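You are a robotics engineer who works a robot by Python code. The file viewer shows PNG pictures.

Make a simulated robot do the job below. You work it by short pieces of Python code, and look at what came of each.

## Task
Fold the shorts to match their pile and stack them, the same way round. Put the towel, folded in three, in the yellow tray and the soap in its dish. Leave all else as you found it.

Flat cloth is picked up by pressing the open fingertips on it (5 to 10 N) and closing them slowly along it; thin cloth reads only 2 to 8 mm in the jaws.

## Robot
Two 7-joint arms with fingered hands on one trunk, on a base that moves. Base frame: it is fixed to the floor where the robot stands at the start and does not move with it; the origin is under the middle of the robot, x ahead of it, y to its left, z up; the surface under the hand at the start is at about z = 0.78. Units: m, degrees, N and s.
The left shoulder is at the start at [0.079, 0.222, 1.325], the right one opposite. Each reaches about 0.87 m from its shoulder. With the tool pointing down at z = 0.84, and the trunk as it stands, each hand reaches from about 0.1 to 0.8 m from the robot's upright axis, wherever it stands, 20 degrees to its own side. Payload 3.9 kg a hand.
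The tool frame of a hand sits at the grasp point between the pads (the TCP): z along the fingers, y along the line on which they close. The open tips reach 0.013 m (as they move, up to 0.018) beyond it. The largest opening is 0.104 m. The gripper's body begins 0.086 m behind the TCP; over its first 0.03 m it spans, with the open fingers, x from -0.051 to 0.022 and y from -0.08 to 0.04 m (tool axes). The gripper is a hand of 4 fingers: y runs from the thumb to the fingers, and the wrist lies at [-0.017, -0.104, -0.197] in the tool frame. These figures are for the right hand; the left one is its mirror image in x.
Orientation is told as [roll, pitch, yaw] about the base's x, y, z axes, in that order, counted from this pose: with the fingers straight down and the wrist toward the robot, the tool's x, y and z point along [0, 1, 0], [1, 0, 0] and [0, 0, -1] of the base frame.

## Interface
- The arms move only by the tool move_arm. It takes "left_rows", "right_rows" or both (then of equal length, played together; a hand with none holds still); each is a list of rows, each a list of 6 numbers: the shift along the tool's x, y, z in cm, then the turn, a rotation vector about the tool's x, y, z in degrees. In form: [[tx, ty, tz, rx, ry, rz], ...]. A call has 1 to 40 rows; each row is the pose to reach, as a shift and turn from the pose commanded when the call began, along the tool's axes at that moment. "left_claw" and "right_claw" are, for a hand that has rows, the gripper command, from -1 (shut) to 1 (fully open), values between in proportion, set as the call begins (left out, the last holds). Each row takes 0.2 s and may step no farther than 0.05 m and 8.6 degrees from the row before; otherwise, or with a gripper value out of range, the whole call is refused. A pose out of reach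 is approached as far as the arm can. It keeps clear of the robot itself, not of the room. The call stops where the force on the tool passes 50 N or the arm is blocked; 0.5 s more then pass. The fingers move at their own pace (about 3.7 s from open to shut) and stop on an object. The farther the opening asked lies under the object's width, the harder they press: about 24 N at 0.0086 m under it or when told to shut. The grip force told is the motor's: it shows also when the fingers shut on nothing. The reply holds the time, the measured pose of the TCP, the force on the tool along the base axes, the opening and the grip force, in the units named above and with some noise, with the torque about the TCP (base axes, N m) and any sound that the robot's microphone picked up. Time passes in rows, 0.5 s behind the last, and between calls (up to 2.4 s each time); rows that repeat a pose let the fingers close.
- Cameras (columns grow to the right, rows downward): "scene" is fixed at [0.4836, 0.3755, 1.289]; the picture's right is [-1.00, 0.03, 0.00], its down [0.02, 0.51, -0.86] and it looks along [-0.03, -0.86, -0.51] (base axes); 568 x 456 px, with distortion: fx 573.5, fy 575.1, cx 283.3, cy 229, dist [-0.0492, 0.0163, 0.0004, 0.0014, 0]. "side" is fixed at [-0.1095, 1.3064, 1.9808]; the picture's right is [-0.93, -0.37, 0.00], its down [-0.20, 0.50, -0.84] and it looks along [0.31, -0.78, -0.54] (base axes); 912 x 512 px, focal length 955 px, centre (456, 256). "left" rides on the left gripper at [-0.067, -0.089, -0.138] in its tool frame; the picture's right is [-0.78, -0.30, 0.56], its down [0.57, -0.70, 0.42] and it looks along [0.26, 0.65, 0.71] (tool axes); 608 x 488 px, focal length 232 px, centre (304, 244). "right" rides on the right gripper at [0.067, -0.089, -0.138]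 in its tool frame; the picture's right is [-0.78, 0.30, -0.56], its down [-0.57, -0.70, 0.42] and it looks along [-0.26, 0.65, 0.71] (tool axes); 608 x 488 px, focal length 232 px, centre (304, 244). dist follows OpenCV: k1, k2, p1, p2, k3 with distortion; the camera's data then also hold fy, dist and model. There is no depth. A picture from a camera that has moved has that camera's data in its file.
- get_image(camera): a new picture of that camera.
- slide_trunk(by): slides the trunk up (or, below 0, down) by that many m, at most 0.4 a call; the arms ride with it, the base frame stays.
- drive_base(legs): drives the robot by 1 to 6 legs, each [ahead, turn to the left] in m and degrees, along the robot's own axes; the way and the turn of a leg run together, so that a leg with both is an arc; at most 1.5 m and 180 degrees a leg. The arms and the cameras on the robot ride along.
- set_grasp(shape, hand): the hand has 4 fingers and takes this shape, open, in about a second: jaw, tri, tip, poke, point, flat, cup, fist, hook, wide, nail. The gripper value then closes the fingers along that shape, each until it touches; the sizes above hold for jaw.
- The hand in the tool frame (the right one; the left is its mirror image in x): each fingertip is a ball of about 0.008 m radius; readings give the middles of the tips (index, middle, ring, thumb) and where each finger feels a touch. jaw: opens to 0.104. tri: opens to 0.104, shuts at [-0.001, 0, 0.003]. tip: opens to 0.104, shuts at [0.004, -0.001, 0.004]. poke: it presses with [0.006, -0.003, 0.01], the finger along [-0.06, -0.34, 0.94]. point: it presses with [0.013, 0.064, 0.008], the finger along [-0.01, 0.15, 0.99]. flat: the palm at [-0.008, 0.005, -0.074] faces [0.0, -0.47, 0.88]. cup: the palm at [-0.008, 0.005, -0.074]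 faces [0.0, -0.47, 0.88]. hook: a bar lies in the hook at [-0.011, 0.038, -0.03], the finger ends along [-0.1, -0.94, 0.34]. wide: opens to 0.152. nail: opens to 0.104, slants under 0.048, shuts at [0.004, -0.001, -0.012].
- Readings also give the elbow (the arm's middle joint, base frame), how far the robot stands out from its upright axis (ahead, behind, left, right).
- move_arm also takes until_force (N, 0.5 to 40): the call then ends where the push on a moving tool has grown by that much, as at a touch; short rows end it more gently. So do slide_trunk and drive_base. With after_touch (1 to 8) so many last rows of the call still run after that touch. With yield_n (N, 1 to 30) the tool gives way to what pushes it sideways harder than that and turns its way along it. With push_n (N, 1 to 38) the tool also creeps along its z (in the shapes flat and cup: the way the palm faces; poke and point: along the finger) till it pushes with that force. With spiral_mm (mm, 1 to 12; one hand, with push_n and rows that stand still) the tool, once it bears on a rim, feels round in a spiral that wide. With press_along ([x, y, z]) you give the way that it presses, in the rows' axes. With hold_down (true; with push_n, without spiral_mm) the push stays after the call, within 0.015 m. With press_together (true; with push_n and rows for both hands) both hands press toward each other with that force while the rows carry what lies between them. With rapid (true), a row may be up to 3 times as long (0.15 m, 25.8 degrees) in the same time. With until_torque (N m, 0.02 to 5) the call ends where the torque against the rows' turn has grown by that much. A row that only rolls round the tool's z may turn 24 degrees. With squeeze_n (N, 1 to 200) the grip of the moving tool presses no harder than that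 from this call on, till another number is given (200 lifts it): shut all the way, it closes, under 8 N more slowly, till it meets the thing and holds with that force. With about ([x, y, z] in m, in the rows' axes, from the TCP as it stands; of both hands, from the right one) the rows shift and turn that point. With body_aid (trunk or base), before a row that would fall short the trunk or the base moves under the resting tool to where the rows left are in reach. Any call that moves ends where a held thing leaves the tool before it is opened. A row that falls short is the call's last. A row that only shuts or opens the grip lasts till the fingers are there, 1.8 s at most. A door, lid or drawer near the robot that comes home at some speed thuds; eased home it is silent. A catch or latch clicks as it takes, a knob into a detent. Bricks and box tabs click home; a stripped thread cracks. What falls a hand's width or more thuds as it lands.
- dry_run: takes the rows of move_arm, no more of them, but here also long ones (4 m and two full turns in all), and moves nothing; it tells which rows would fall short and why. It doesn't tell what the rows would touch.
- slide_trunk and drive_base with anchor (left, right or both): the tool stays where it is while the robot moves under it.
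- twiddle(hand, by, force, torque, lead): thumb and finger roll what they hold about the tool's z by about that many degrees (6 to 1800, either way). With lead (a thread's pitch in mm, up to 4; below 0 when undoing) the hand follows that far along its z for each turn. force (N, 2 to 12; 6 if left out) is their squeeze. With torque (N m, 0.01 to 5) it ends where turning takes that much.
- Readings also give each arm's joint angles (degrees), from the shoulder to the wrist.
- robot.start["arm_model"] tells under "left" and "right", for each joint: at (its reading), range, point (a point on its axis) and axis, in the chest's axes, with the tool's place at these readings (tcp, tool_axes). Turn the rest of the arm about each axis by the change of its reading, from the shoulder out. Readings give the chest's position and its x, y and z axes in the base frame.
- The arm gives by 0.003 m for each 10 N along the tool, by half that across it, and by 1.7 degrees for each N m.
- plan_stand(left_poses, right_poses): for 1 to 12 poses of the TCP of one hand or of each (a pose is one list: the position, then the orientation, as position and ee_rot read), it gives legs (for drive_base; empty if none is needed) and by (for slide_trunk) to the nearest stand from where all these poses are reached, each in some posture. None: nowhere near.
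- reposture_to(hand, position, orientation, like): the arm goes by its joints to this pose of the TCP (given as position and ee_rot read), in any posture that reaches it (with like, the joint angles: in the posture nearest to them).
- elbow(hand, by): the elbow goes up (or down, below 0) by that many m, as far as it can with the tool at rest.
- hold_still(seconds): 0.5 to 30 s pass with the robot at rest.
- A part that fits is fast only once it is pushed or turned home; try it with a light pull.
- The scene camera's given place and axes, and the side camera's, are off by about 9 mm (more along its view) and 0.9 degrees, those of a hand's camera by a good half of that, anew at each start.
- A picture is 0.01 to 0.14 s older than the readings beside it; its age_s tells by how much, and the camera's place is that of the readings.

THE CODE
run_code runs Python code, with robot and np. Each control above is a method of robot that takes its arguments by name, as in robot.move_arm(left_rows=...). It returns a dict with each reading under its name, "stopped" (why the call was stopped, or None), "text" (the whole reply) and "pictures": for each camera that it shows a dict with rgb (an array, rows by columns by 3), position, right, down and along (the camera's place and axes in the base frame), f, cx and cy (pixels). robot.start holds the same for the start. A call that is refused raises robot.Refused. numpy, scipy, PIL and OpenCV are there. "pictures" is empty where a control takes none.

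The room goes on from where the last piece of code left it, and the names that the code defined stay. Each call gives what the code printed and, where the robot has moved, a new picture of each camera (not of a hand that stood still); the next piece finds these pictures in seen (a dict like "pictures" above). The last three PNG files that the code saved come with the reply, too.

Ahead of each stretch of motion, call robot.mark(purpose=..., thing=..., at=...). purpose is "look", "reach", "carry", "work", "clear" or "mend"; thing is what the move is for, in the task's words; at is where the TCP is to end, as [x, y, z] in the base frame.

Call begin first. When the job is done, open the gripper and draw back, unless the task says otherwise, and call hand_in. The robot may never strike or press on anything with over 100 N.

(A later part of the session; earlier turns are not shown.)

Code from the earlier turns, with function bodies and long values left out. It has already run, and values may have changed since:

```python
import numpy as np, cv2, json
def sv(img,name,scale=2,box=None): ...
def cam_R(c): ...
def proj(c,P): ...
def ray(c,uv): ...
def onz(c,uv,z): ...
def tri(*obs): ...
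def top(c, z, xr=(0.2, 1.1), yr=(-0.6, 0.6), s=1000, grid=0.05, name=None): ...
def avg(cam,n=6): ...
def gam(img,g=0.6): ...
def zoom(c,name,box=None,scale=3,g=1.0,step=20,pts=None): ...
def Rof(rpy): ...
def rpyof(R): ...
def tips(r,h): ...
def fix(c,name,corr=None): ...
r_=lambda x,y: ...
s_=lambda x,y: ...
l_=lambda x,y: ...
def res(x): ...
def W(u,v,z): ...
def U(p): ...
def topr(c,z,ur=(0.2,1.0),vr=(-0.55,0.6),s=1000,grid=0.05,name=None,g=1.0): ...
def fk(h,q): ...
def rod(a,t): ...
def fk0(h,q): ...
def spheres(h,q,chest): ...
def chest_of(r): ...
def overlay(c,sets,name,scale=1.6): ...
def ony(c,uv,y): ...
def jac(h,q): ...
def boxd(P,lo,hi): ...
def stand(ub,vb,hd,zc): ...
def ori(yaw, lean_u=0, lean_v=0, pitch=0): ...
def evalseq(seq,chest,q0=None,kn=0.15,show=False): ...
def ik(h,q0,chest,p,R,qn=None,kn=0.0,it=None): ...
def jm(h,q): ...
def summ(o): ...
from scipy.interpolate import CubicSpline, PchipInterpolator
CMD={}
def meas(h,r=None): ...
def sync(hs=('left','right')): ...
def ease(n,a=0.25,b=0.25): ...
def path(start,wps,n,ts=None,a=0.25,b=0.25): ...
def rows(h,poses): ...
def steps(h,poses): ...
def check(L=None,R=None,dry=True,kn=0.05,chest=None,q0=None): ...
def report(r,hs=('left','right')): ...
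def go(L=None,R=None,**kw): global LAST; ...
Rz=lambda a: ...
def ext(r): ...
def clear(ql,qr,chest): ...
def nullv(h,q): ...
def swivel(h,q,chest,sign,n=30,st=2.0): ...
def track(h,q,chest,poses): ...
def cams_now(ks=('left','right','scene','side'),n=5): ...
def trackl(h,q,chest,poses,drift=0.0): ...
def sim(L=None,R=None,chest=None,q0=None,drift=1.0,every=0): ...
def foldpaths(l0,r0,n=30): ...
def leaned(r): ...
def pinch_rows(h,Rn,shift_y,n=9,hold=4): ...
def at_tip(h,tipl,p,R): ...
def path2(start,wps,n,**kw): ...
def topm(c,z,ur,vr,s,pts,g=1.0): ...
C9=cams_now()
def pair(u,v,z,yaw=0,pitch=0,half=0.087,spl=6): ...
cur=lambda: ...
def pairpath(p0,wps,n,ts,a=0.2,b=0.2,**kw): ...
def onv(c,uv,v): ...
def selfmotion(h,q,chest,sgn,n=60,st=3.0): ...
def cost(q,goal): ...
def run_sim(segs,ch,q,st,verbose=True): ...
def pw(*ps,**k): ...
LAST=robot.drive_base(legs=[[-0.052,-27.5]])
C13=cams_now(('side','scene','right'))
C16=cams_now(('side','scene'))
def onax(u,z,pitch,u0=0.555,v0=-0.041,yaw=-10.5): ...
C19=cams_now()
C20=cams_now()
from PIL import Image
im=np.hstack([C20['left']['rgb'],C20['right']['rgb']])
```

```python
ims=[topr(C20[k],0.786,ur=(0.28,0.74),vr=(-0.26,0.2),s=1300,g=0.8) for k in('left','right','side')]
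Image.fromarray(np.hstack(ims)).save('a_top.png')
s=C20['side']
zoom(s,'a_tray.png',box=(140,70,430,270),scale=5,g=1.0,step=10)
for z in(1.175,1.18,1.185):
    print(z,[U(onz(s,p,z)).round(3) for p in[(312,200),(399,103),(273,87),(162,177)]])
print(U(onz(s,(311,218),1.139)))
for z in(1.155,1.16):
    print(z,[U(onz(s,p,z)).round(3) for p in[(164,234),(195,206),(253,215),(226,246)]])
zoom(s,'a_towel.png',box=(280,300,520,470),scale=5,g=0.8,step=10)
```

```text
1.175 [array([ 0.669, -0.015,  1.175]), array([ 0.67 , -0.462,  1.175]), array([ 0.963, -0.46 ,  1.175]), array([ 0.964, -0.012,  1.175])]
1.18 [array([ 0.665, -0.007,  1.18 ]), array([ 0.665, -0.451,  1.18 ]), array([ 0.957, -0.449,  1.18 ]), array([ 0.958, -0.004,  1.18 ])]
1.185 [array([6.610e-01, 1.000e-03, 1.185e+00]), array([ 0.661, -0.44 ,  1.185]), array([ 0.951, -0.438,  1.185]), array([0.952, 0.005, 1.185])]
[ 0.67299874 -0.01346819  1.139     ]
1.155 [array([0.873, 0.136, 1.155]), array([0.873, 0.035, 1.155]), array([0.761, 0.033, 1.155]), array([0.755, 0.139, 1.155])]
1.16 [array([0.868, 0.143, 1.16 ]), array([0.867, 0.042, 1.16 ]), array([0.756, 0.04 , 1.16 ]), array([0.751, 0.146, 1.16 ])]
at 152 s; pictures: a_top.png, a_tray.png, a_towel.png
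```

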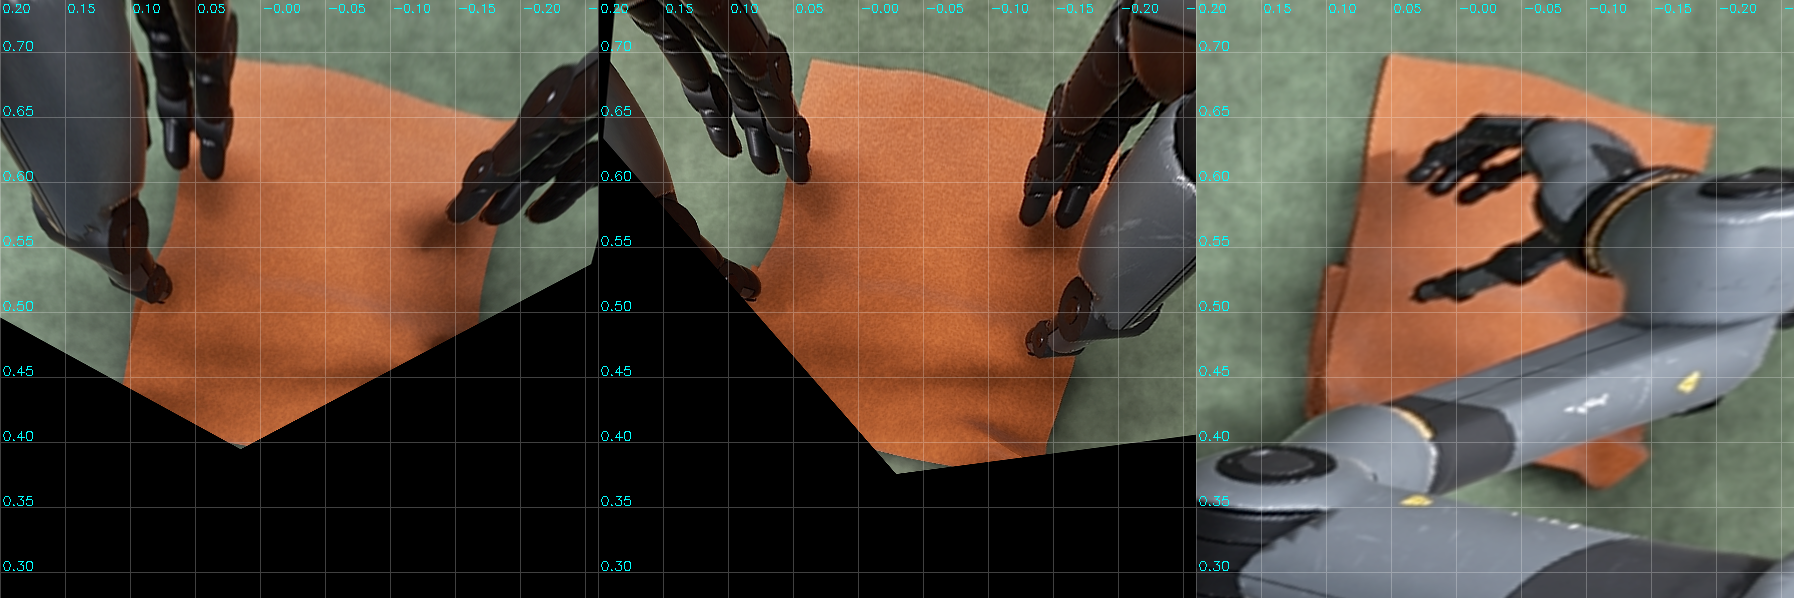

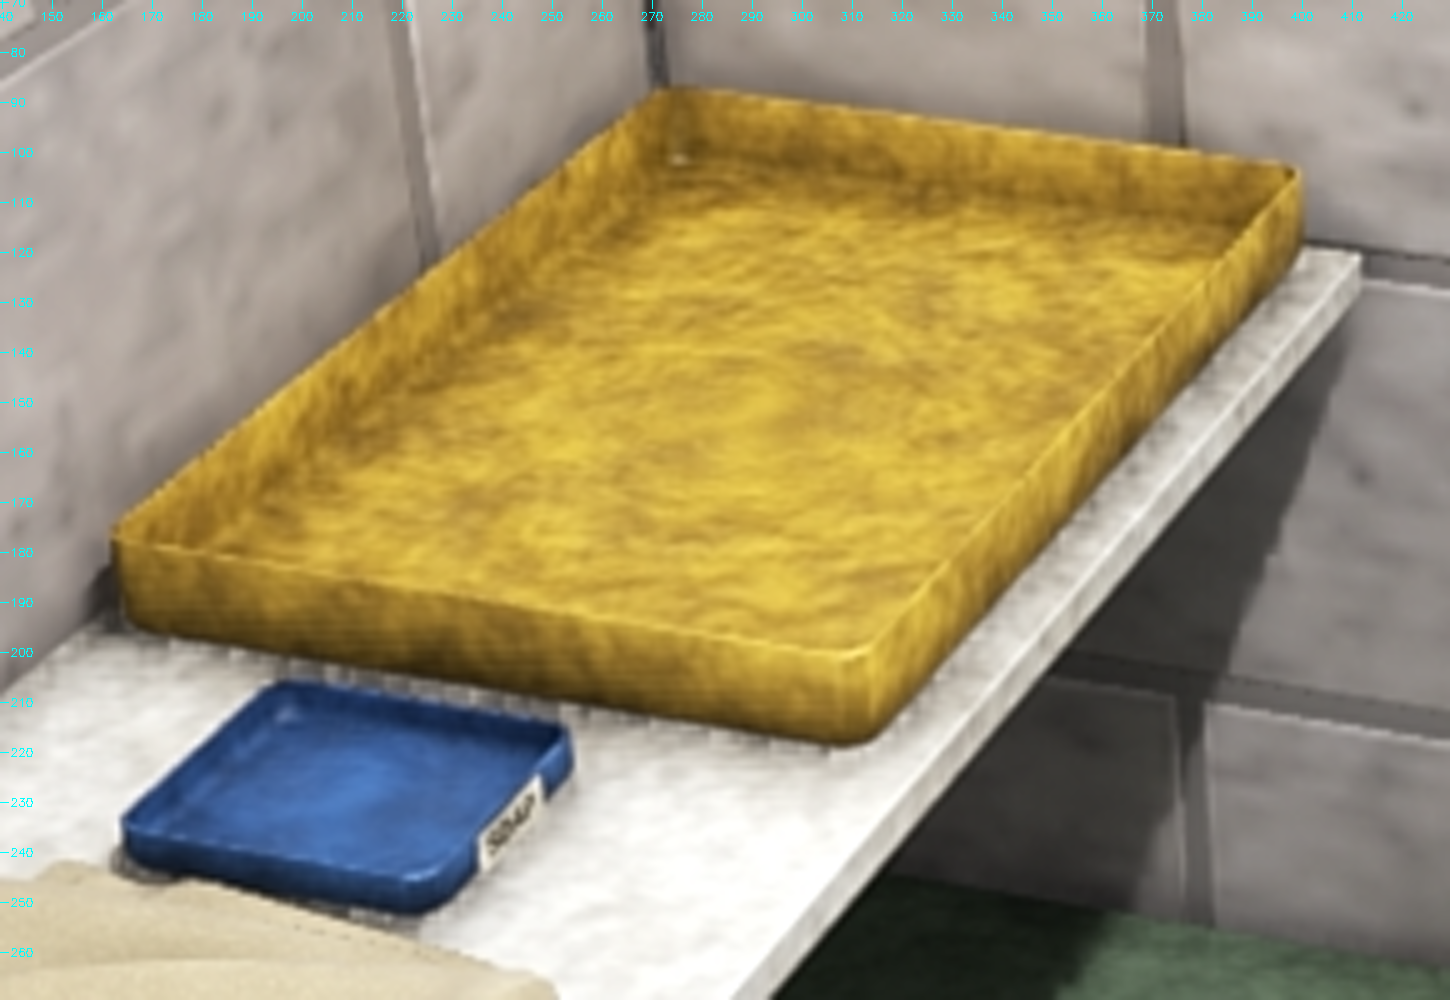

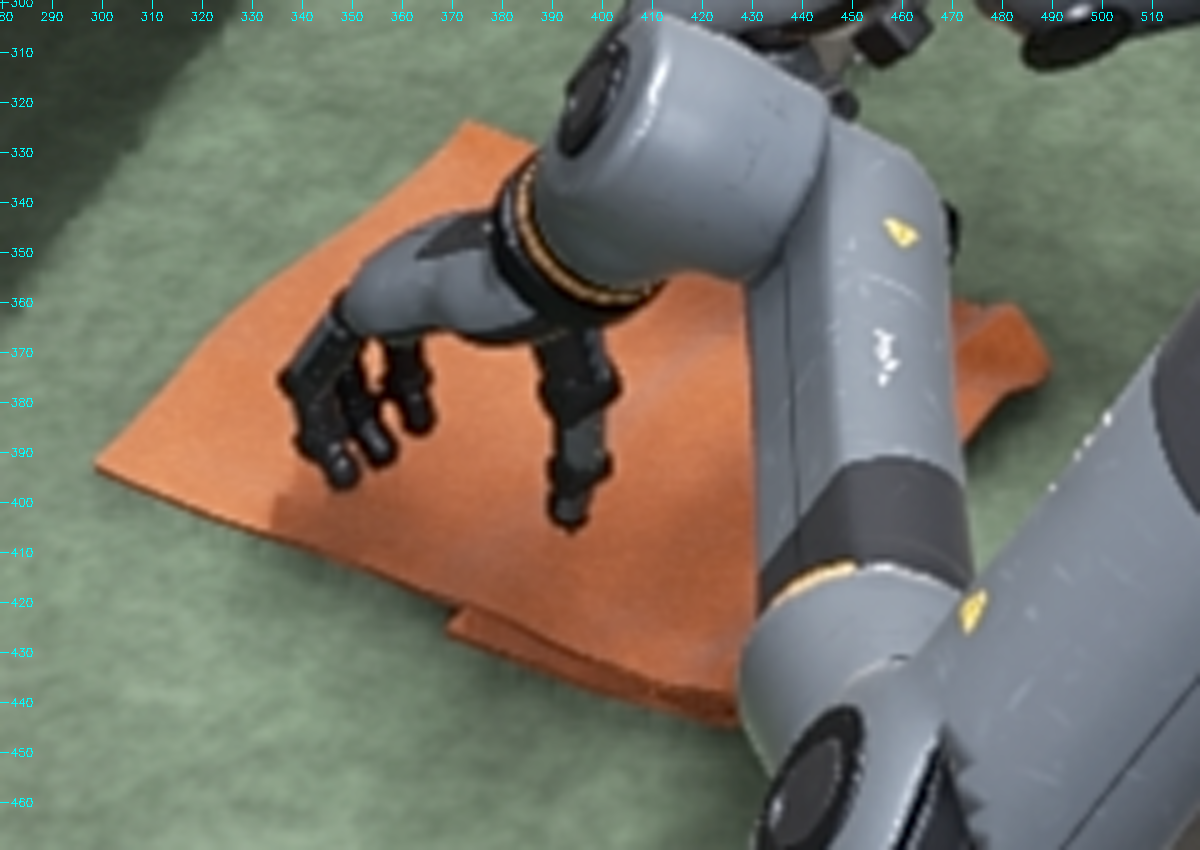

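```python
print([ (k,LAST[k]) for k in LAST if 'stand' in k or 'out' in k])
print(LAST['text'][-900:])
PW=onax(0.52,0.838,0);print(PW)
HV=(0.396,-0.017,0.838,-11.5,6)
L,R=pairpath(PW,[HV],7,[1],a=0.35,b=0.45)
q=sim(L,R)
def pp(p0,wps,n,ts,a=0.2,b=0.2,**kw):
    P=np.array([p0]+list(wps),float);s=ease(n,a,b);X=PchipInterpolator(np.r_[0,ts],P)(s) if len(P)>2 else P[0]+s[:,None]*(P[1]-P[0])
    o=[pair(*x,**kw) for x in X];return [x[0] for x in o],[x[1] for x in o]
G=(0.396,-0.017,0.797,-11.5,18)
L,R=pp(HV,[G],4,[1]);q=sim(L,R,q0=q)
ch=stand(0.035,0.075,-2.9,1.487)
G2=(0.396,-0.017,0.797+0.216,-11.5,18)
for top in [(0.60,0.0,1.52,0,35),(0.60,0.0,1.52,10,35),(0.60,0.0,1.52,15,25)]:
    L,R=pp(G2,[(0.50,-0.015,1.22,-8,10),top],18,[0.42,1]);print(top);q2=sim(L,R,ch,q,drift=0.6)
```

```text
[("left joints allow a turn about the tool's z of", [230.0, -30.0]), ("right joints allow a turn about the tool's z of", [30.0, -250.0]), ('stands out', [0.58, 0.24, 0.4, 0.44])]
9.0, -62.8, 103.6, 2.5, -67.4, 60.8]
left_elbow: [0.2249, 0.4159, 1.0369]
right_position: [0.5125, -0.0768, 0.8341]
right_ee_rot: [0.0, 0.1, 0.2]
right_contact_force: [0.4, 0.0, -0.3]
right_torque: [0.02, 0.03, 0.01]
right_finger_gap: 0.0589
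right_finger_force: 0.0
right_shape: jaw
right_fingertips: [[0.0103, 0.037, 0.0044], [-0.011, 0.038, 0.0044], [-0.0327, 0.0377, 0.0004], [-0.0006, -0.0381, 0.0029]]
right_joint angles: [-3.8, 31.7, -35.5, 115.7, -3.7, -66.4, 48.4]
right_elbow: [0.115, -0.2801, 1.015]
left joints allow a turn about the tool's z of: [230.0, -30.0]
right joints allow a turn about the tool's z of: [30.0, -250.0]
trunk travel left (down, up): [-0.724, 0.216]
robot x, y, heading: [0.0277, 0.0741, 2.3]
stands out: [0.58, 0.24, 0.4, 0.44]
chest position: [0.0282, 0.0778, 1.2712]
chest axes: [[0.9992, 0.039, -0.0003], [-0.039, 0.9992, 0.0], [0.0003, 0.0, 1.0]]
stops so far: 2
(0.52, np.float64(-0.03451313342739629), 0.838, -10.5, 0)
err 0.000 0.000 margin 23 14 {'arms': (0.008, 0)} [ 10  38 -72 121 -20 -69  71] [-27  38 -43 130 -30 -58  61]
err 0.000 0.000 margin 25 17 {'arms': (0.011, 0)} [  5  39 -75 109 -44 -56  88] [-33  34 -41 115 -58 -40  83]
(0.6, 0.0, 1.52, 0, 35)
err 0.000 0.000 margin 11 2 {'arms': (0.012, 7)} [  57   35  -38  129   10 -100   59] [ 41  32 -15 134  16 -92  36]
(0.6, 0.0, 1.52, 10, 35)
err 0.000 0.000 margin 3 2 {'arms': (0.012, 7)} [  63   33  -44  128    5 -112   66] [ 39  32 -10 131  27 -84  28]
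(0.6, 0.0, 1.52, 15, 25)
err 0.027 0.000 margin 1 2 {'arms': (0.012, 7)} [  74   39  -47  125   27 -114   79] [ 47  32  -7 123  39 -93  23]
at 152 s; pictures: none, as the robot has not moved
```

```python
def endof(legs,u=0.035,v=0.075,h=-2.9):
    for d,t in legs:
        k=np.sinc(np.radians(t)/2/np.pi);u+=d*k*np.cos(np.radians(h+t/2));v+=d*k*np.sin(np.radians(h+t/2));h+=t
    return u,v,h
def carry_to(P,s0,s1):
    d=Rz(s1[2]-s0[2])@np.array([P[0]-s0[0],P[1]-s0[1],0]);return (s1[0]+d[0],s1[1]+d[1],P[2],P[3]+s1[2]-s0[2],P[4])
S0=(0.035,0.075,-2.9)
def ax(u,z,p,yaw,vc): return (u,vc+(u-0.82)*np.tan(np.radians(yaw)),z,yaw,p)
for legs,yaw,vc in [([[0.17,-15]],-3,-0.17),([[0.20,-15]],-3,-0.17),([[0.09,-35],[0.12,23]],-2,-0.18),([[0.08,-45],[0.15,35]],0,-0.19),([[0.0,-35],[0.22,25]],0,-0.19)]:
    S1=endof(legs);print(legs,np.round(S1,3))
    T=ax(0.76,1.52,35,yaw,vc);top=carry_to(T,S1,S0);print(' top',np.round(top,3))
    L,R=pp(G2,[(0.49,-0.015,1.22,-8,10),top],18,[0.42,1]);q2=sim(L,R,ch,q,drift=0.6)
    ch1=stand(*S1,1.487)
    L,R=pp(T,[ax(0.75,1.43,30,yaw,vc),ax(0.89,1.29,20,yaw,vc),ax(0.85,1.255,22,yaw,vc),ax(0.76,1.175,25,yaw,vc)],24,[0.2,0.55,0.7,1]);q3=sim(L,R,ch1,q2,drift=0.6,every=6)
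```

```text
[[0.17, -15]] [  0.202   0.044 -17.9  ]
 top [6.29e-01 1.50e-02 1.52e+00 1.20e+01 3.50e+01]
err 0.000 0.000 margin 6 1 {'arms': (0.012, 7)} [  62   33  -42  124    4 -109   64] [ 43  31 -12 124  28 -80  26]
0 [  61   34  -43  124    4 -109   65] [ 42  31 -12 124  28 -80  26] e 0.000 0.000 {'arms': 0.02, 'Rwall': 0.041}
6 [  51   36  -50  125    2 -103   72] [ 31  32 -18 124  24 -74  26] e 0.000 0.000 {'arms': 0.019, 'Rwall': 0.043}
12 [ 50  36 -52  97   8 -77  71] [ 44  25 -29  87  25 -57  22] e 0.000 0.000 {'arms': 0.016, 'Lwall': 0.016, 'Rwall': 0.026}
18 [ 39  37 -60 107  -8 -80  82] [ 23  29 -30 104  15 -50  26] e 0.000 0.000 {'arms': 0.017}
err 0.000 0.000 margin 6 16 {'arms': (0.016, 12), 'Lshelf': (0.032, 23), 'Lwall': (0.016, 12), 'Rshelf': (0.032, 23), 'Rwall': (0.026, 12)} [ 34  37 -67 110 -17 -81  89] [ 12  31 -31 110   8 -43  28]
[[0.2, -15]] [  0.231   0.039 -17.9  ]
 top [5.99e-01 1.30e-02 1.52e+00 1.20e+01 3.50e+01]
err 0.000 0.000 margin 1 1 {'arms': (0.012, 7)} [  62   34  -44  129    5 -114   66] [ 40  30 -10 130  28 -84  26]
0 [  62   34  -44  129    5 -114   67] [ 40  31 -10 130  28 -84  26] e 0.000 0.000 {'arms': 0.02, 'Rwall': 0.038}
6 [  52   38  -53  131    3 -107   76] [ 27  32 -17 131  23 -76  26] e 0.000 0.000 {'arms': 0.019, 'Rwall': 0.041}
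12 [ 50  39 -55 104   9 -81  75] [ 39  26 -28  95  23 -60  23] e 0.000 0.000 {'arms': 0.016, 'Lwall': 0.016, 'Rwall': 0.026}
18 [ 40  40 -64 113  -8 -84  86] [ 18  30 -29 110  13 -52  26] e 0.000 0.000 {'arms': 0.017}
err 0.000 0.000 margin 1 10 {'arms': (0.016, 12), 'Lshelf': (0.032, 23), 'Lwall': (0.016, 12), 'Rshelf': (0.032, 23), 'Rwall': (0.026, 12)} [ 35  39 -72 114 -18 -86  93] [  6  31 -30 115   6 -44  28]
[[0.09, -35], [0.12, 23]] [ 2.25e-01 -9.00e-03 -1.49e+01]
 top [5.94e-01 2.10e-02 1.52e+00 1.00e+01 3.50e+01]
err 0.000 0.000 margin 3 1 {'arms': (0.012, 7)} [  60   35  -42  131    6 -112   65] [ 41  30 -12 132  24 -87  29]
0 [  60   36  -42  131    6 -112   66] [ 40  30 -13 132  24 -86  29] e 0.000 0.000 {'arms': 0.02, 'Rwall': 0.003}
6 [  50   40  -51  133    3 -105   74] [ 27  31 -19 132  19 -78  29] e 0.000 0.000 {'arms': 0.019, 'Rwall': 0.002}
12 [ 48  40 -53 106   9 -79  73] [ 38  26 -29  97  20 -62  26] e 0.000 0.000 {'arms': 0.016, 'Lwall': 0.018, 'Rwall': 0.025}
18 [ 37  41 -63 115  -9 -81  84] [ 18  30 -31 112   8 -53  31] e 0.000 0.000 {'arms': 0.017, 'Rwall': 0.018}
err 0.000 0.000 margin 3 9 {'arms': (0.016, 12), 'Lshelf': (0.032, 23), 'Lwall': (0.018, 12), 'Rshelf': (0.032, 23), 'Rwall': (0.001, 3)} [ 32  41 -70 116 -19 -83  90] [  6  31 -32 116   0 -46  33]
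[[0.08, -45], [0.15, 35]] [  0.233  -0.033 -12.9  ]
 top [5.81e-01 1.20e-02 1.52e+00 1.00e+01 3.50e+01]
err 0.001 0.002 margin 1 1 {'arms': (0.012, 7)} [  62   34  -43  132    5 -114   66] [ 39  29 -10 134  25 -88  28]
0 [  62   35  -44  132    6 -114   67] [ 38  30 -11 135  25 -88  28] e 0.001 0.000 {'arms': 0.02, 'Rwall': -0.014}
6 [  52   40  -54  134    3 -107   76] [ 24  30 -17 135  19 -80  27] e 0.000 0.000 {'arms': 0.019, 'Rwall': -0.013}
12 [ 49  41 -55 108   9 -81  75] [ 35  25 -27 100  20 -63  25] e 0.000 0.000 {'arms': 0.016, 'Lwall': 0.021, 'Rwall': 0.009}
18 [ 39  41 -65 116  -9 -83  86] [ 14  29 -29 114   9 -54  28] e 0.000 0.000 {'arms': 0.017, 'Rwall': -0.0}
err 0.001 0.000 margin 1 6 {'arms': (0.016, 12), 'Lshelf': (0.032, 23), 'Lwall': (0.021, 12), 'Rshelf': (0.032, 23), 'Rwall': (-0.016, 2)} [ 34  41 -73 117 -19 -85  92] [  2  31 -30 119   1 -46  30]
[[0.0, -35], [0.22, 25]] [  0.232  -0.019 -12.9  ]
 top [ 5.85e-01 -2.00e-03  1.52e+00  1.00e+01  3.50e+01]
err 0.002 0.002 margin 1 1 {'arms': (0.012, 7)} [  63   32  -45  130    5 -114   67] [ 38  30  -8 134  27 -87  26]
0 [  63   33  -45  130    5 -114   68] [ 37  30  -8 134  27 -87  27] e 0.002 0.000 {'arms': 0.02, 'Rwall': -0.005}
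6 [  54   38  -55  132    3 -108   77] [ 23  31 -14 134  22 -79  25] e 0.000 0.000 {'arms': 0.019, 'Rwall': -0.002}
12 [ 51  39 -57 106   9 -81  76] [ 35  26 -25 100  21 -63  23] e 0.000 0.000 {'arms': 0.016, 'Lwall': 0.021, 'Rwall': 0.02}
18 [ 41  39 -67 114  -8 -84  87] [ 14  29 -27 114  11 -53  26] e 0.000 0.000 {'arms': 0.017, 'Rwall': 0.012}
err 0.002 0.000 margin 1 7 {'arms': (0.016, 12), 'Lshelf': (0.032, 23), 'Lwall': (0.021, 12), 'Rshelf': (0.032, 23), 'Rwall': (-0.006, 2)} [ 36  38 -74 115 -18 -86  93] [  2  31 -28 119   4 -45  27]
at 152 s; pictures: none, as the robot has not moved
```

```python
L,R=pairpath(PW,[HV],7,[1],a=0.35,b=0.45)
print(steps('left',L),steps('right',R))
print(robot.dry_run(left_rows=rows('left',L),right_rows=rows('right',R))['text'][:300])
robot.mark(purpose='reach',thing='towel',at=[float(x) for x in W(0.396,-0.017,0.797)])
r=go(L,R,left_claw=-0.3,right_claw=-0.3)
PW=HV
C21=cams_now()
tp=[U(np.array(p)) for h in('left','right') for p in tips(r,h)] if False else None
def tipsU(h):
    p,Rm=meas(h);return [U(p+Rm@np.array(t)) for t in LAST[h+'_fingertips']]
tp=tipsU('left')+tipsU('right');print(np.round(tp,3))
ims=[topm(C21[k],0.786,(0.28,0.62),(-0.22,0.18),1500,tp,g=0.8) for k in('left','right','side')]
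Image.fromarray(np.hstack(ims)).save('a_top.png')
im=np.hstack([gam(C21['left']['rgb'],0.8),gam(C21['right']['rgb'],0.8)])
Image.fromarray(np.uint8(np.clip(im,0,255))).resize((1824,732)).save('a_hands.png')
```

```text
(np.float64(0.0249), np.float64(1.2)) (np.float64(0.0255), np.float64(1.2))
every row is in reach
left fingertips at the last pose, as now bent (base frame): [[0.44, 0.088, 0.834], [0.445, 0.108, 0.834], [0.449, 0.13, 0.838], [0.368, 0.114, 0.827]]
right fingertips at the last pose, as now bent (base frame): [[0.423, -0.06, 0.834], [0.424, -0.081, 0.834], [0.423, -0.103, 0.
t 154.2 stopped: None | base [0.0277, 0.0741, 2.3] chest [0.035 0.075 1.271] hd -2.9
left uvz [0.4136 0.0687 0.8342] rpy [  0.6  -5.7 -17.1] F [0.2, 0.0, 0.1] gap 0.0375 grip 0.1 q [  8  37 -71 120 -21 -69  70] elbow [0.18 0.44 1.03]
right uvz [ 0.3783 -0.1039  0.8349] rpy [-0.1 -5.8 -5.7] F [0.9, 0.1, -0.2] gap 0.0355 grip 0.1 q [-29  35 -41 129 -30 -57  59] elbow [-0.04 -0.29  1.05]
{'arms': 0.01}
["left joints allow a turn about the tool's z of: [90.0, -40.0]", "right joints allow a turn about the tool's z of: [30.0, -320.0]", 'stops so far: 2']
[[ 0.436  0.052  0.833]
 [ 0.442  0.072  0.833]
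 [ 0.448  0.092  0.837]
 [ 0.388  0.077  0.83 ]
 [ 0.405 -0.097  0.834]
 [ 0.402 -0.117  0.834]
 [ 0.401 -0.138  0.837]
 [ 0.352 -0.101  0.829]]
Traceback (most recent call last):
  File "code79", line 12, in <module>
    ims=[topm(C21[k],0.786,(0.28,0.62),(-0.22,0.18),1500,tp,g=0.8) for k in('left','right','side')]
         ~~~~^^^^^^^^^^^^^^^^^^^^^^^^^^^^^^^^^^^^^^^^^^^^^^^^^^^^^
  File "code38", line 4, in topm
    im=topr(c,z,ur=ur,vr=vr,s=s,g=g)
  File "code6", line 10, in topr
    return top(c2,z,ur,vr,s,grid,name)
TypeError: 'tuple' object is not callable
at 154 s; pictures: scene, right, left, side
```

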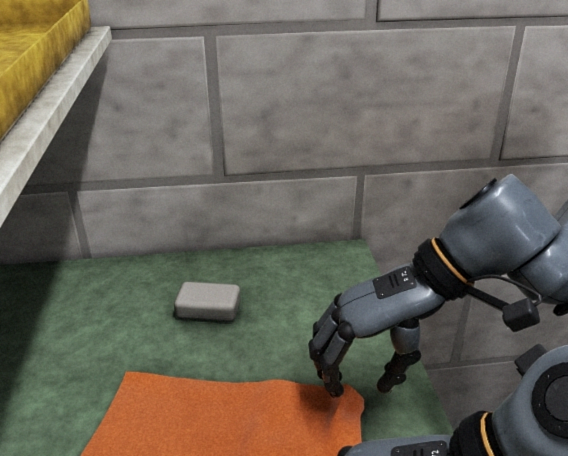

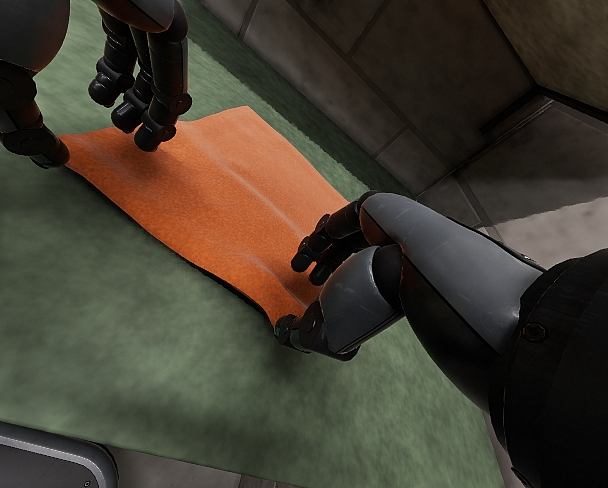

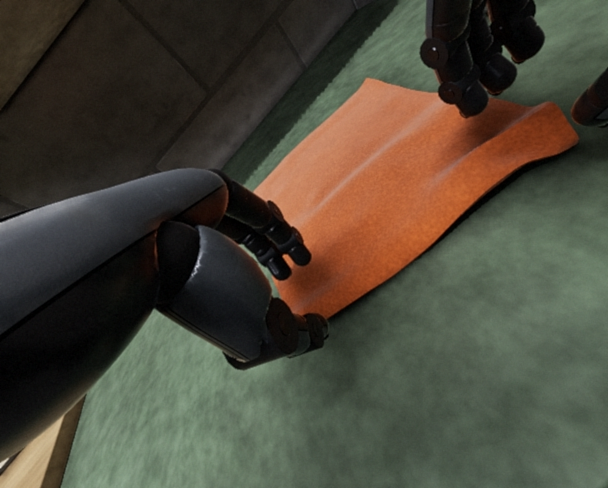

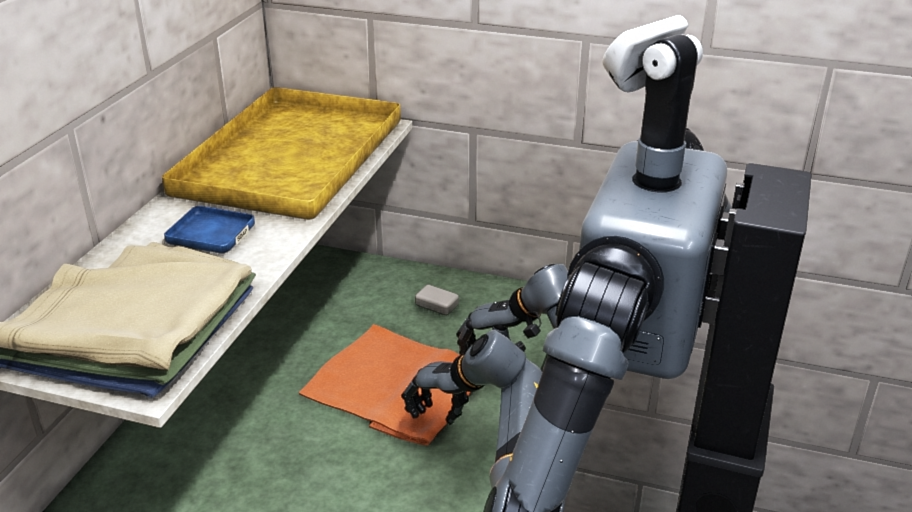

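```python
def top(c,z,ur,vr,s,grid,name):
    H=int((ur[1]-ur[0])*s);Wd=int((vr[1]-vr[0])*s)
    uu,vv=np.meshgrid(ur[1]-np.arange(H)/s,vr[1]-np.arange(Wd)/s,indexing='ij')
    P=np.stack([uu,vv,np.full_like(uu,z)],-1).reshape(-1,3)
    px=proj(c,P).reshape(H,Wd,2).astype(np.float32)
    d=((P-c['position'])@c['along']).reshape(H,Wd);px[d<0.01]=-10
    im=cv2.remap(np.ascontiguousarray(c['rgb']).astype(np.uint8),px[...,0].copy(),px[...,1].copy(),cv2.INTER_CUBIC)
    ov=im.copy()
    for u in np.arange(np.ceil(ur[0]/grid),np.floor(ur[1]/grid)+1)*grid:
        y=int(round((ur[1]-u)*s));cv2.line(ov,(0,y),(Wd,y),(255,255,255),1)
    for v in np.arange(np.ceil(vr[0]/grid),np.floor(vr[1]/grid)+1)*grid:
        x=int(round((vr[1]-v)*s));cv2.line(ov,(x,0),(x,H),(255,255,255),1)
    im=cv2.addWeighted(im,0.75,ov,0.25,0)
    for u in np.arange(np.ceil(ur[0]/grid),np.floor(ur[1]/grid)+1)*grid: cv2.putText(im,'%.2f'%u,(2,int((ur[1]-u)*s)-2),0,0.45,(0,255,255),1)
    for v in np.arange(np.ceil(vr[0]/grid),np.floor(vr[1]/grid)+1)*grid: cv2.putText(im,'%.2f'%v,(int((vr[1]-v)*s)+2,12),0,0.45,(0,255,255),1)
    if name: Image.fromarray(im).save(name)
    return im
ims=[topm(C21[k],0.788,(0.28,0.62),(-0.22,0.18),1500,tp,g=0.8) for k in('left','right','side')]
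Image.fromarray(np.hstack(ims)).save('a_top.png')
zoom(C21['left'],'a_l.png',box=(230,50,608,370),scale=3,g=0.8)
zoom(C21['right'],'a_r.png',box=(0,70,380,380),scale=3,g=0.8)
```

```text
at 154 s; pictures: a_top.png, a_l.png, a_r.png
```

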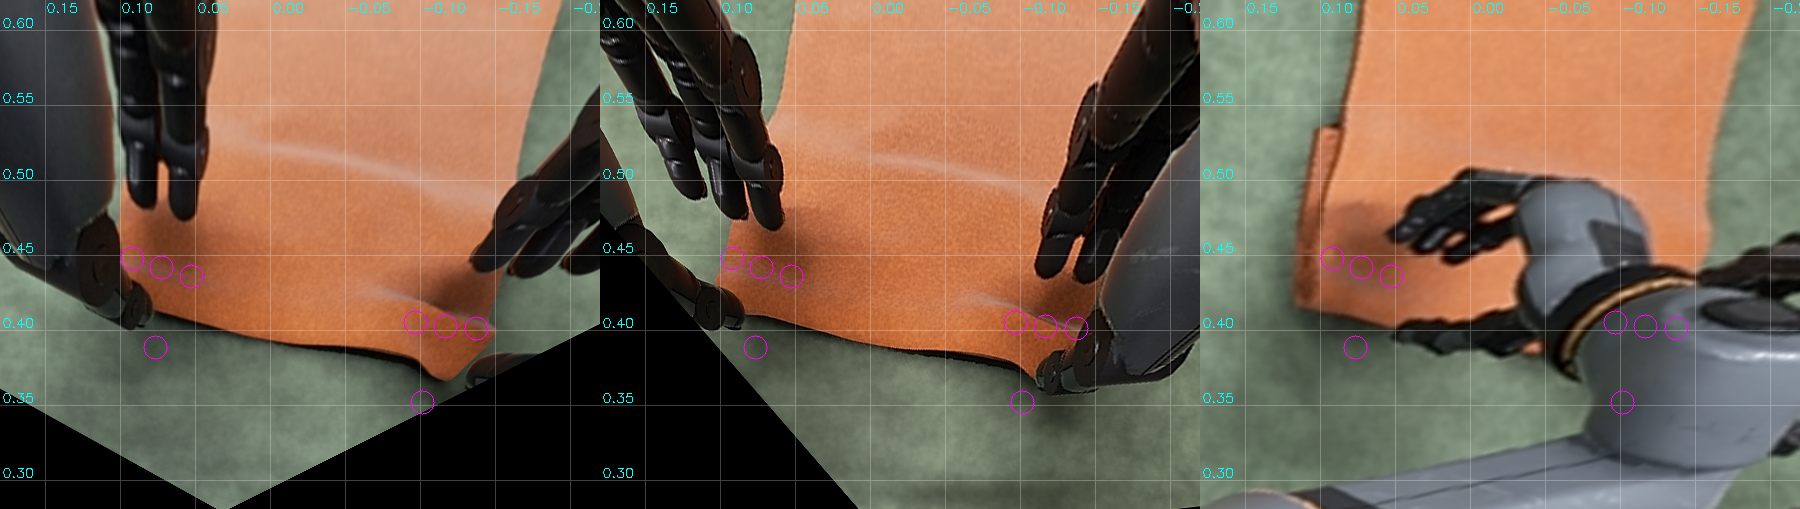

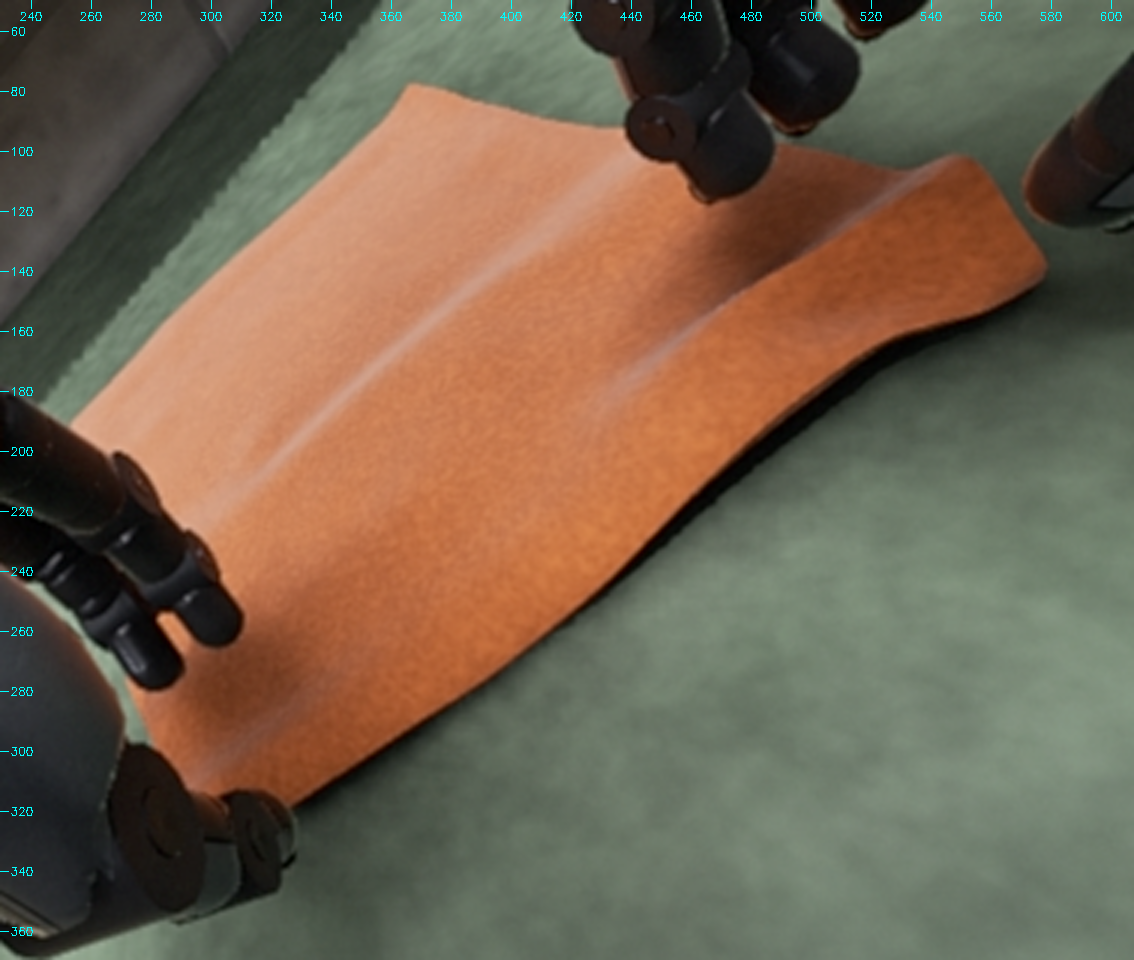

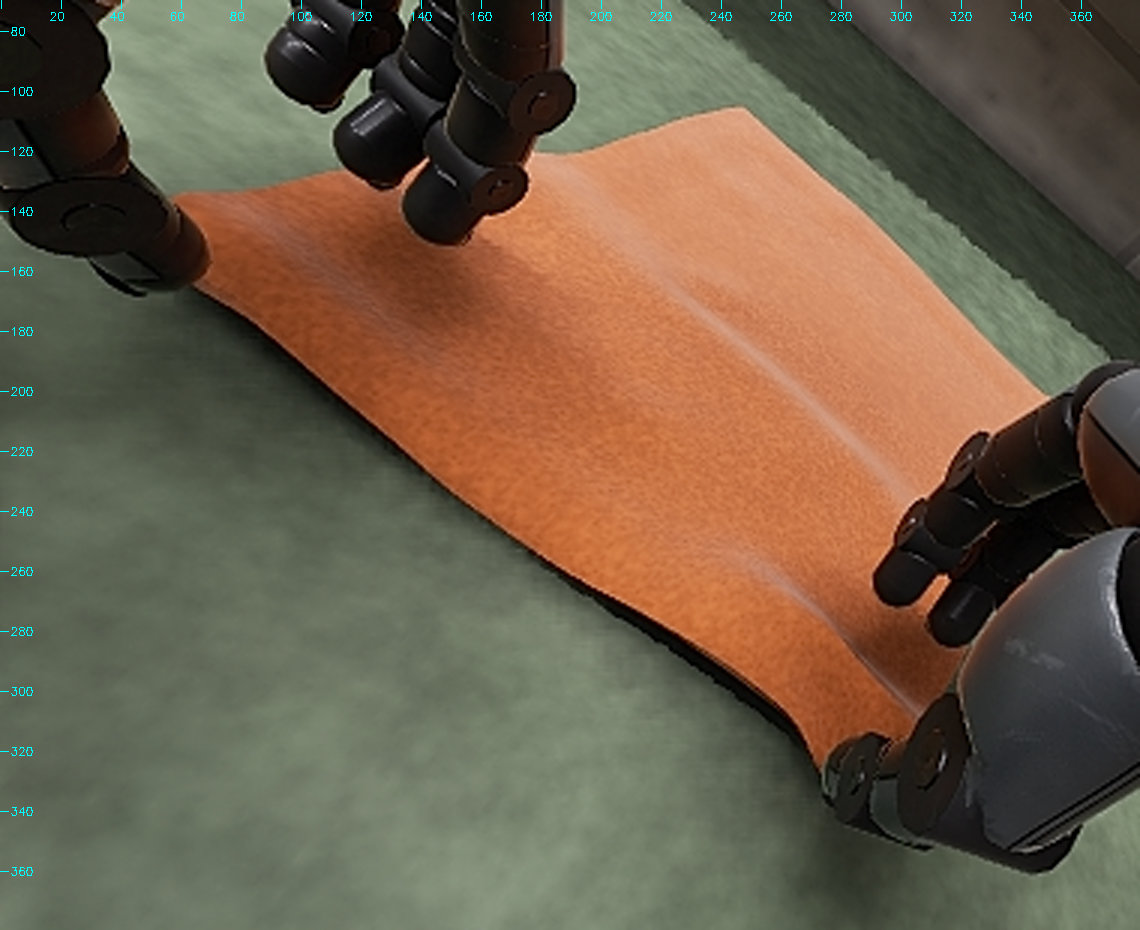

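```python
P1=(0.400,-0.013,0.811,-11.5,6)
L,R=pairpath(PW,[P1],3,[1],a=0.3,b=0.4)
L=L+[L[-1]]*7;R=R+[R[-1]]*7
r=go(L,R,push_n=6)
print(r['text'][:200]);print([ (k,r[k]) for k in r if 'touch' in k or 'feel' in k])
print(np.round(tipsU('left')+tipsU('right'),3))
```

```text
t 156.7 stopped: None | base [0.0277, 0.0741, 2.3] chest [0.033 0.075 1.271] hd -2.9
left uvz [0.4182 0.0725 0.7965] rpy [  0.5  -5.8 -17.1] F [-0.4, 0.0, 6.0] gap 0.0334 grip 0.0 q [  7  36 -71 113 -23 -63  73] elbow [0.17 0.44 1.03]
right uvz [ 0.3836 -0.0994  0.7932] rpy [ 0.  -6.  -5.8] F [-0.2, -0.5, 4.2] gap 0.0372 grip 0.0 q [-27  32 -42 120 -33 -52  62] elbow [-0.03 -0.28  1.04]
{'arms': 0.009}
['left_mean force: [-0.27, 0.39, 4.8]', 'left_touch: [-, -, -, [-0.0043, -0.0304, 0.0126]]', 'right_mean force: [0.19, -0.34, 3.4]', 'right_touch: [-, -, -, [0.0043, -0.031, 0.0123]]', "left joints allow a turn about the tool's z of: [220.0, -40.0]", "right joints allow a turn about the tool's z of: [30.0, -110.0]", 'stops so far: 2']
t: 156.7
left_position: [0.4101, 0.1094, 0.7965]
left_ee_rot: [0.5, -5.8, -12.0]
left_contact_force: [-0.4, 0.0, 6.0]
left_mean force: [-0.27, 0.39, 4.8]
left_torque: [0.02, 0.07, 0.01]
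left_finger_ga
[('left_touch', [None, None, None, [-0.0043, -0.0304, 0.0126]]), ('right_touch', [None, None, None, [0.0043, -0.031, 0.0123]])]
[[ 0.441  0.057  0.794]
 [ 0.447  0.076  0.795]
 [ 0.453  0.096  0.8  ]
 [ 0.393  0.081  0.791]
 [ 0.41  -0.093  0.791]
 [ 0.409 -0.113  0.792]
 [ 0.406 -0.133  0.795]
 [ 0.357 -0.097  0.789]]
at 157 s; pictures: scene, right, left, side
```

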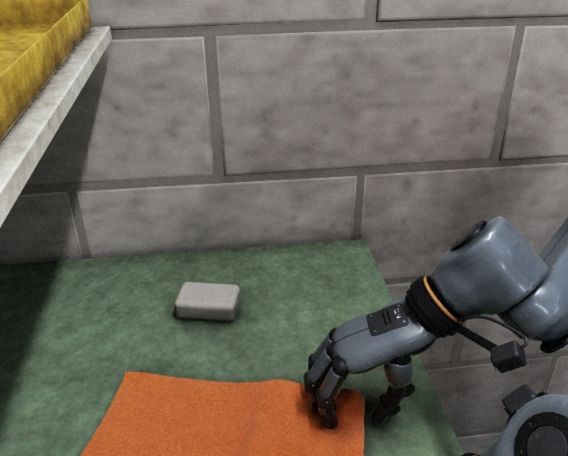

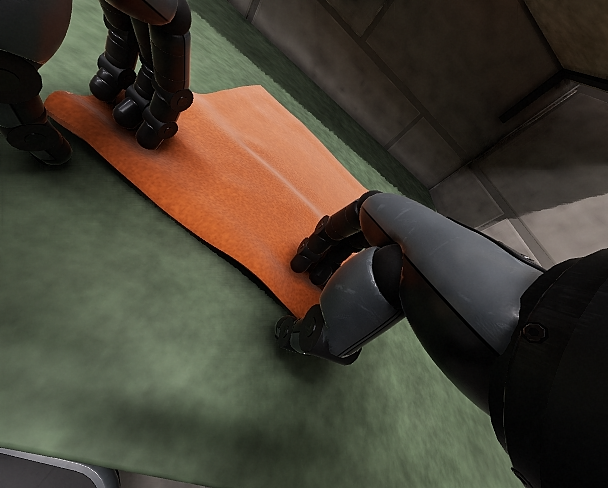

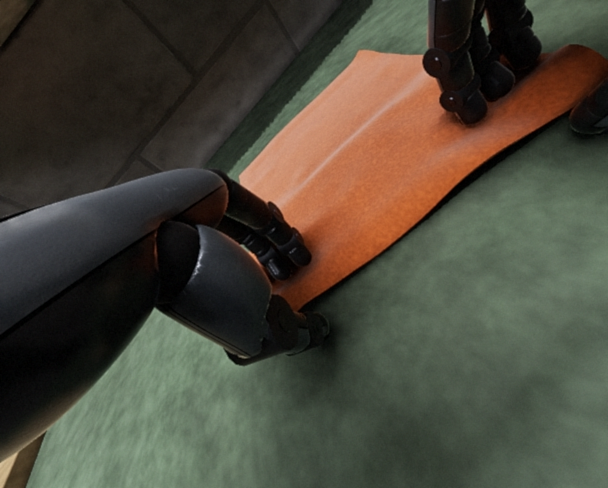

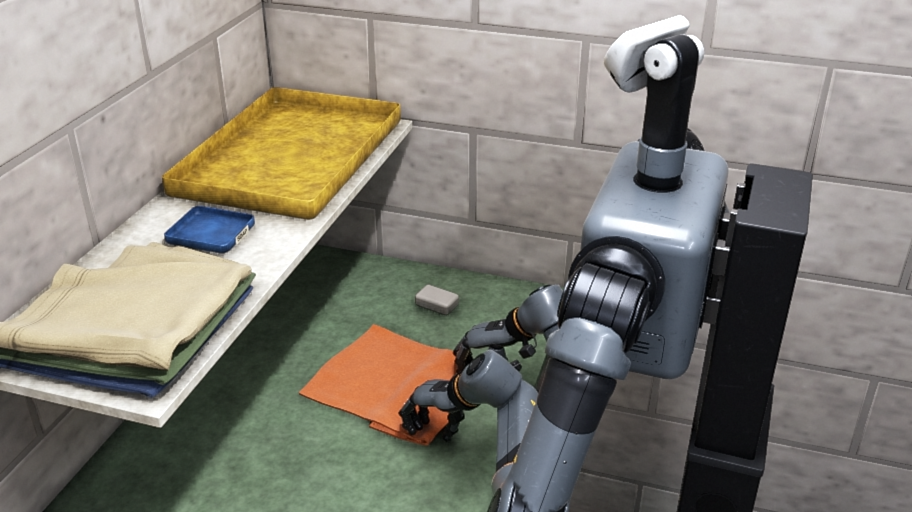

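```python
r=go([CMD['left']]*3,[CMD['right']]*3,push_n=6,left_claw=-1,right_claw=-1)
print([ (k,r[k]) for k in r if 'touch' in k])
C22=cams_now()
zoom(C22['left'],'a_l.png',box=(230,20,608,370),scale=3,g=0.7)
zoom(C22['right'],'a_r.png',box=(0,40,380,380),scale=3,g=0.7)
zoom(C22['scene'],'a_s.png',box=(260,330,460,456),scale=5,g=0.7)
```

```text
t 159.2 stopped: None | base [0.0277, 0.0741, 2.3] chest [0.034 0.075 1.271] hd -2.9
left uvz [0.419  0.072  0.7967] rpy [  0.4  -6.  -17.1] F [0.4, -1.0, 5.6] gap 0.0009 grip 23.8 q [  7  36 -71 113 -23 -63  73] elbow [0.17 0.44 1.03]
right uvz [ 0.3852 -0.0987  0.7948] rpy [ 0.1 -6.2 -5.8] F [1.8, 1.1, 6.7] gap 0.0 grip 23.7 q [-27  32 -42 120 -33 -52  62] elbow [-0.03 -0.28  1.04]
{'arms': 0.008}
['left_mean force: [0.82, -1.2, 5.89]', 'right_mean force: [1.93, 1.09, 6.43]', "left joints allow a turn about the tool's z of: [220.0, -40.0]", "right joints allow a turn about the tool's z of: [30.0, -110.0]", 'stops so far: 2']
[]
at 159 s; pictures: scene, right, left, side, a_l.png, a_r.png, a_s.png
```

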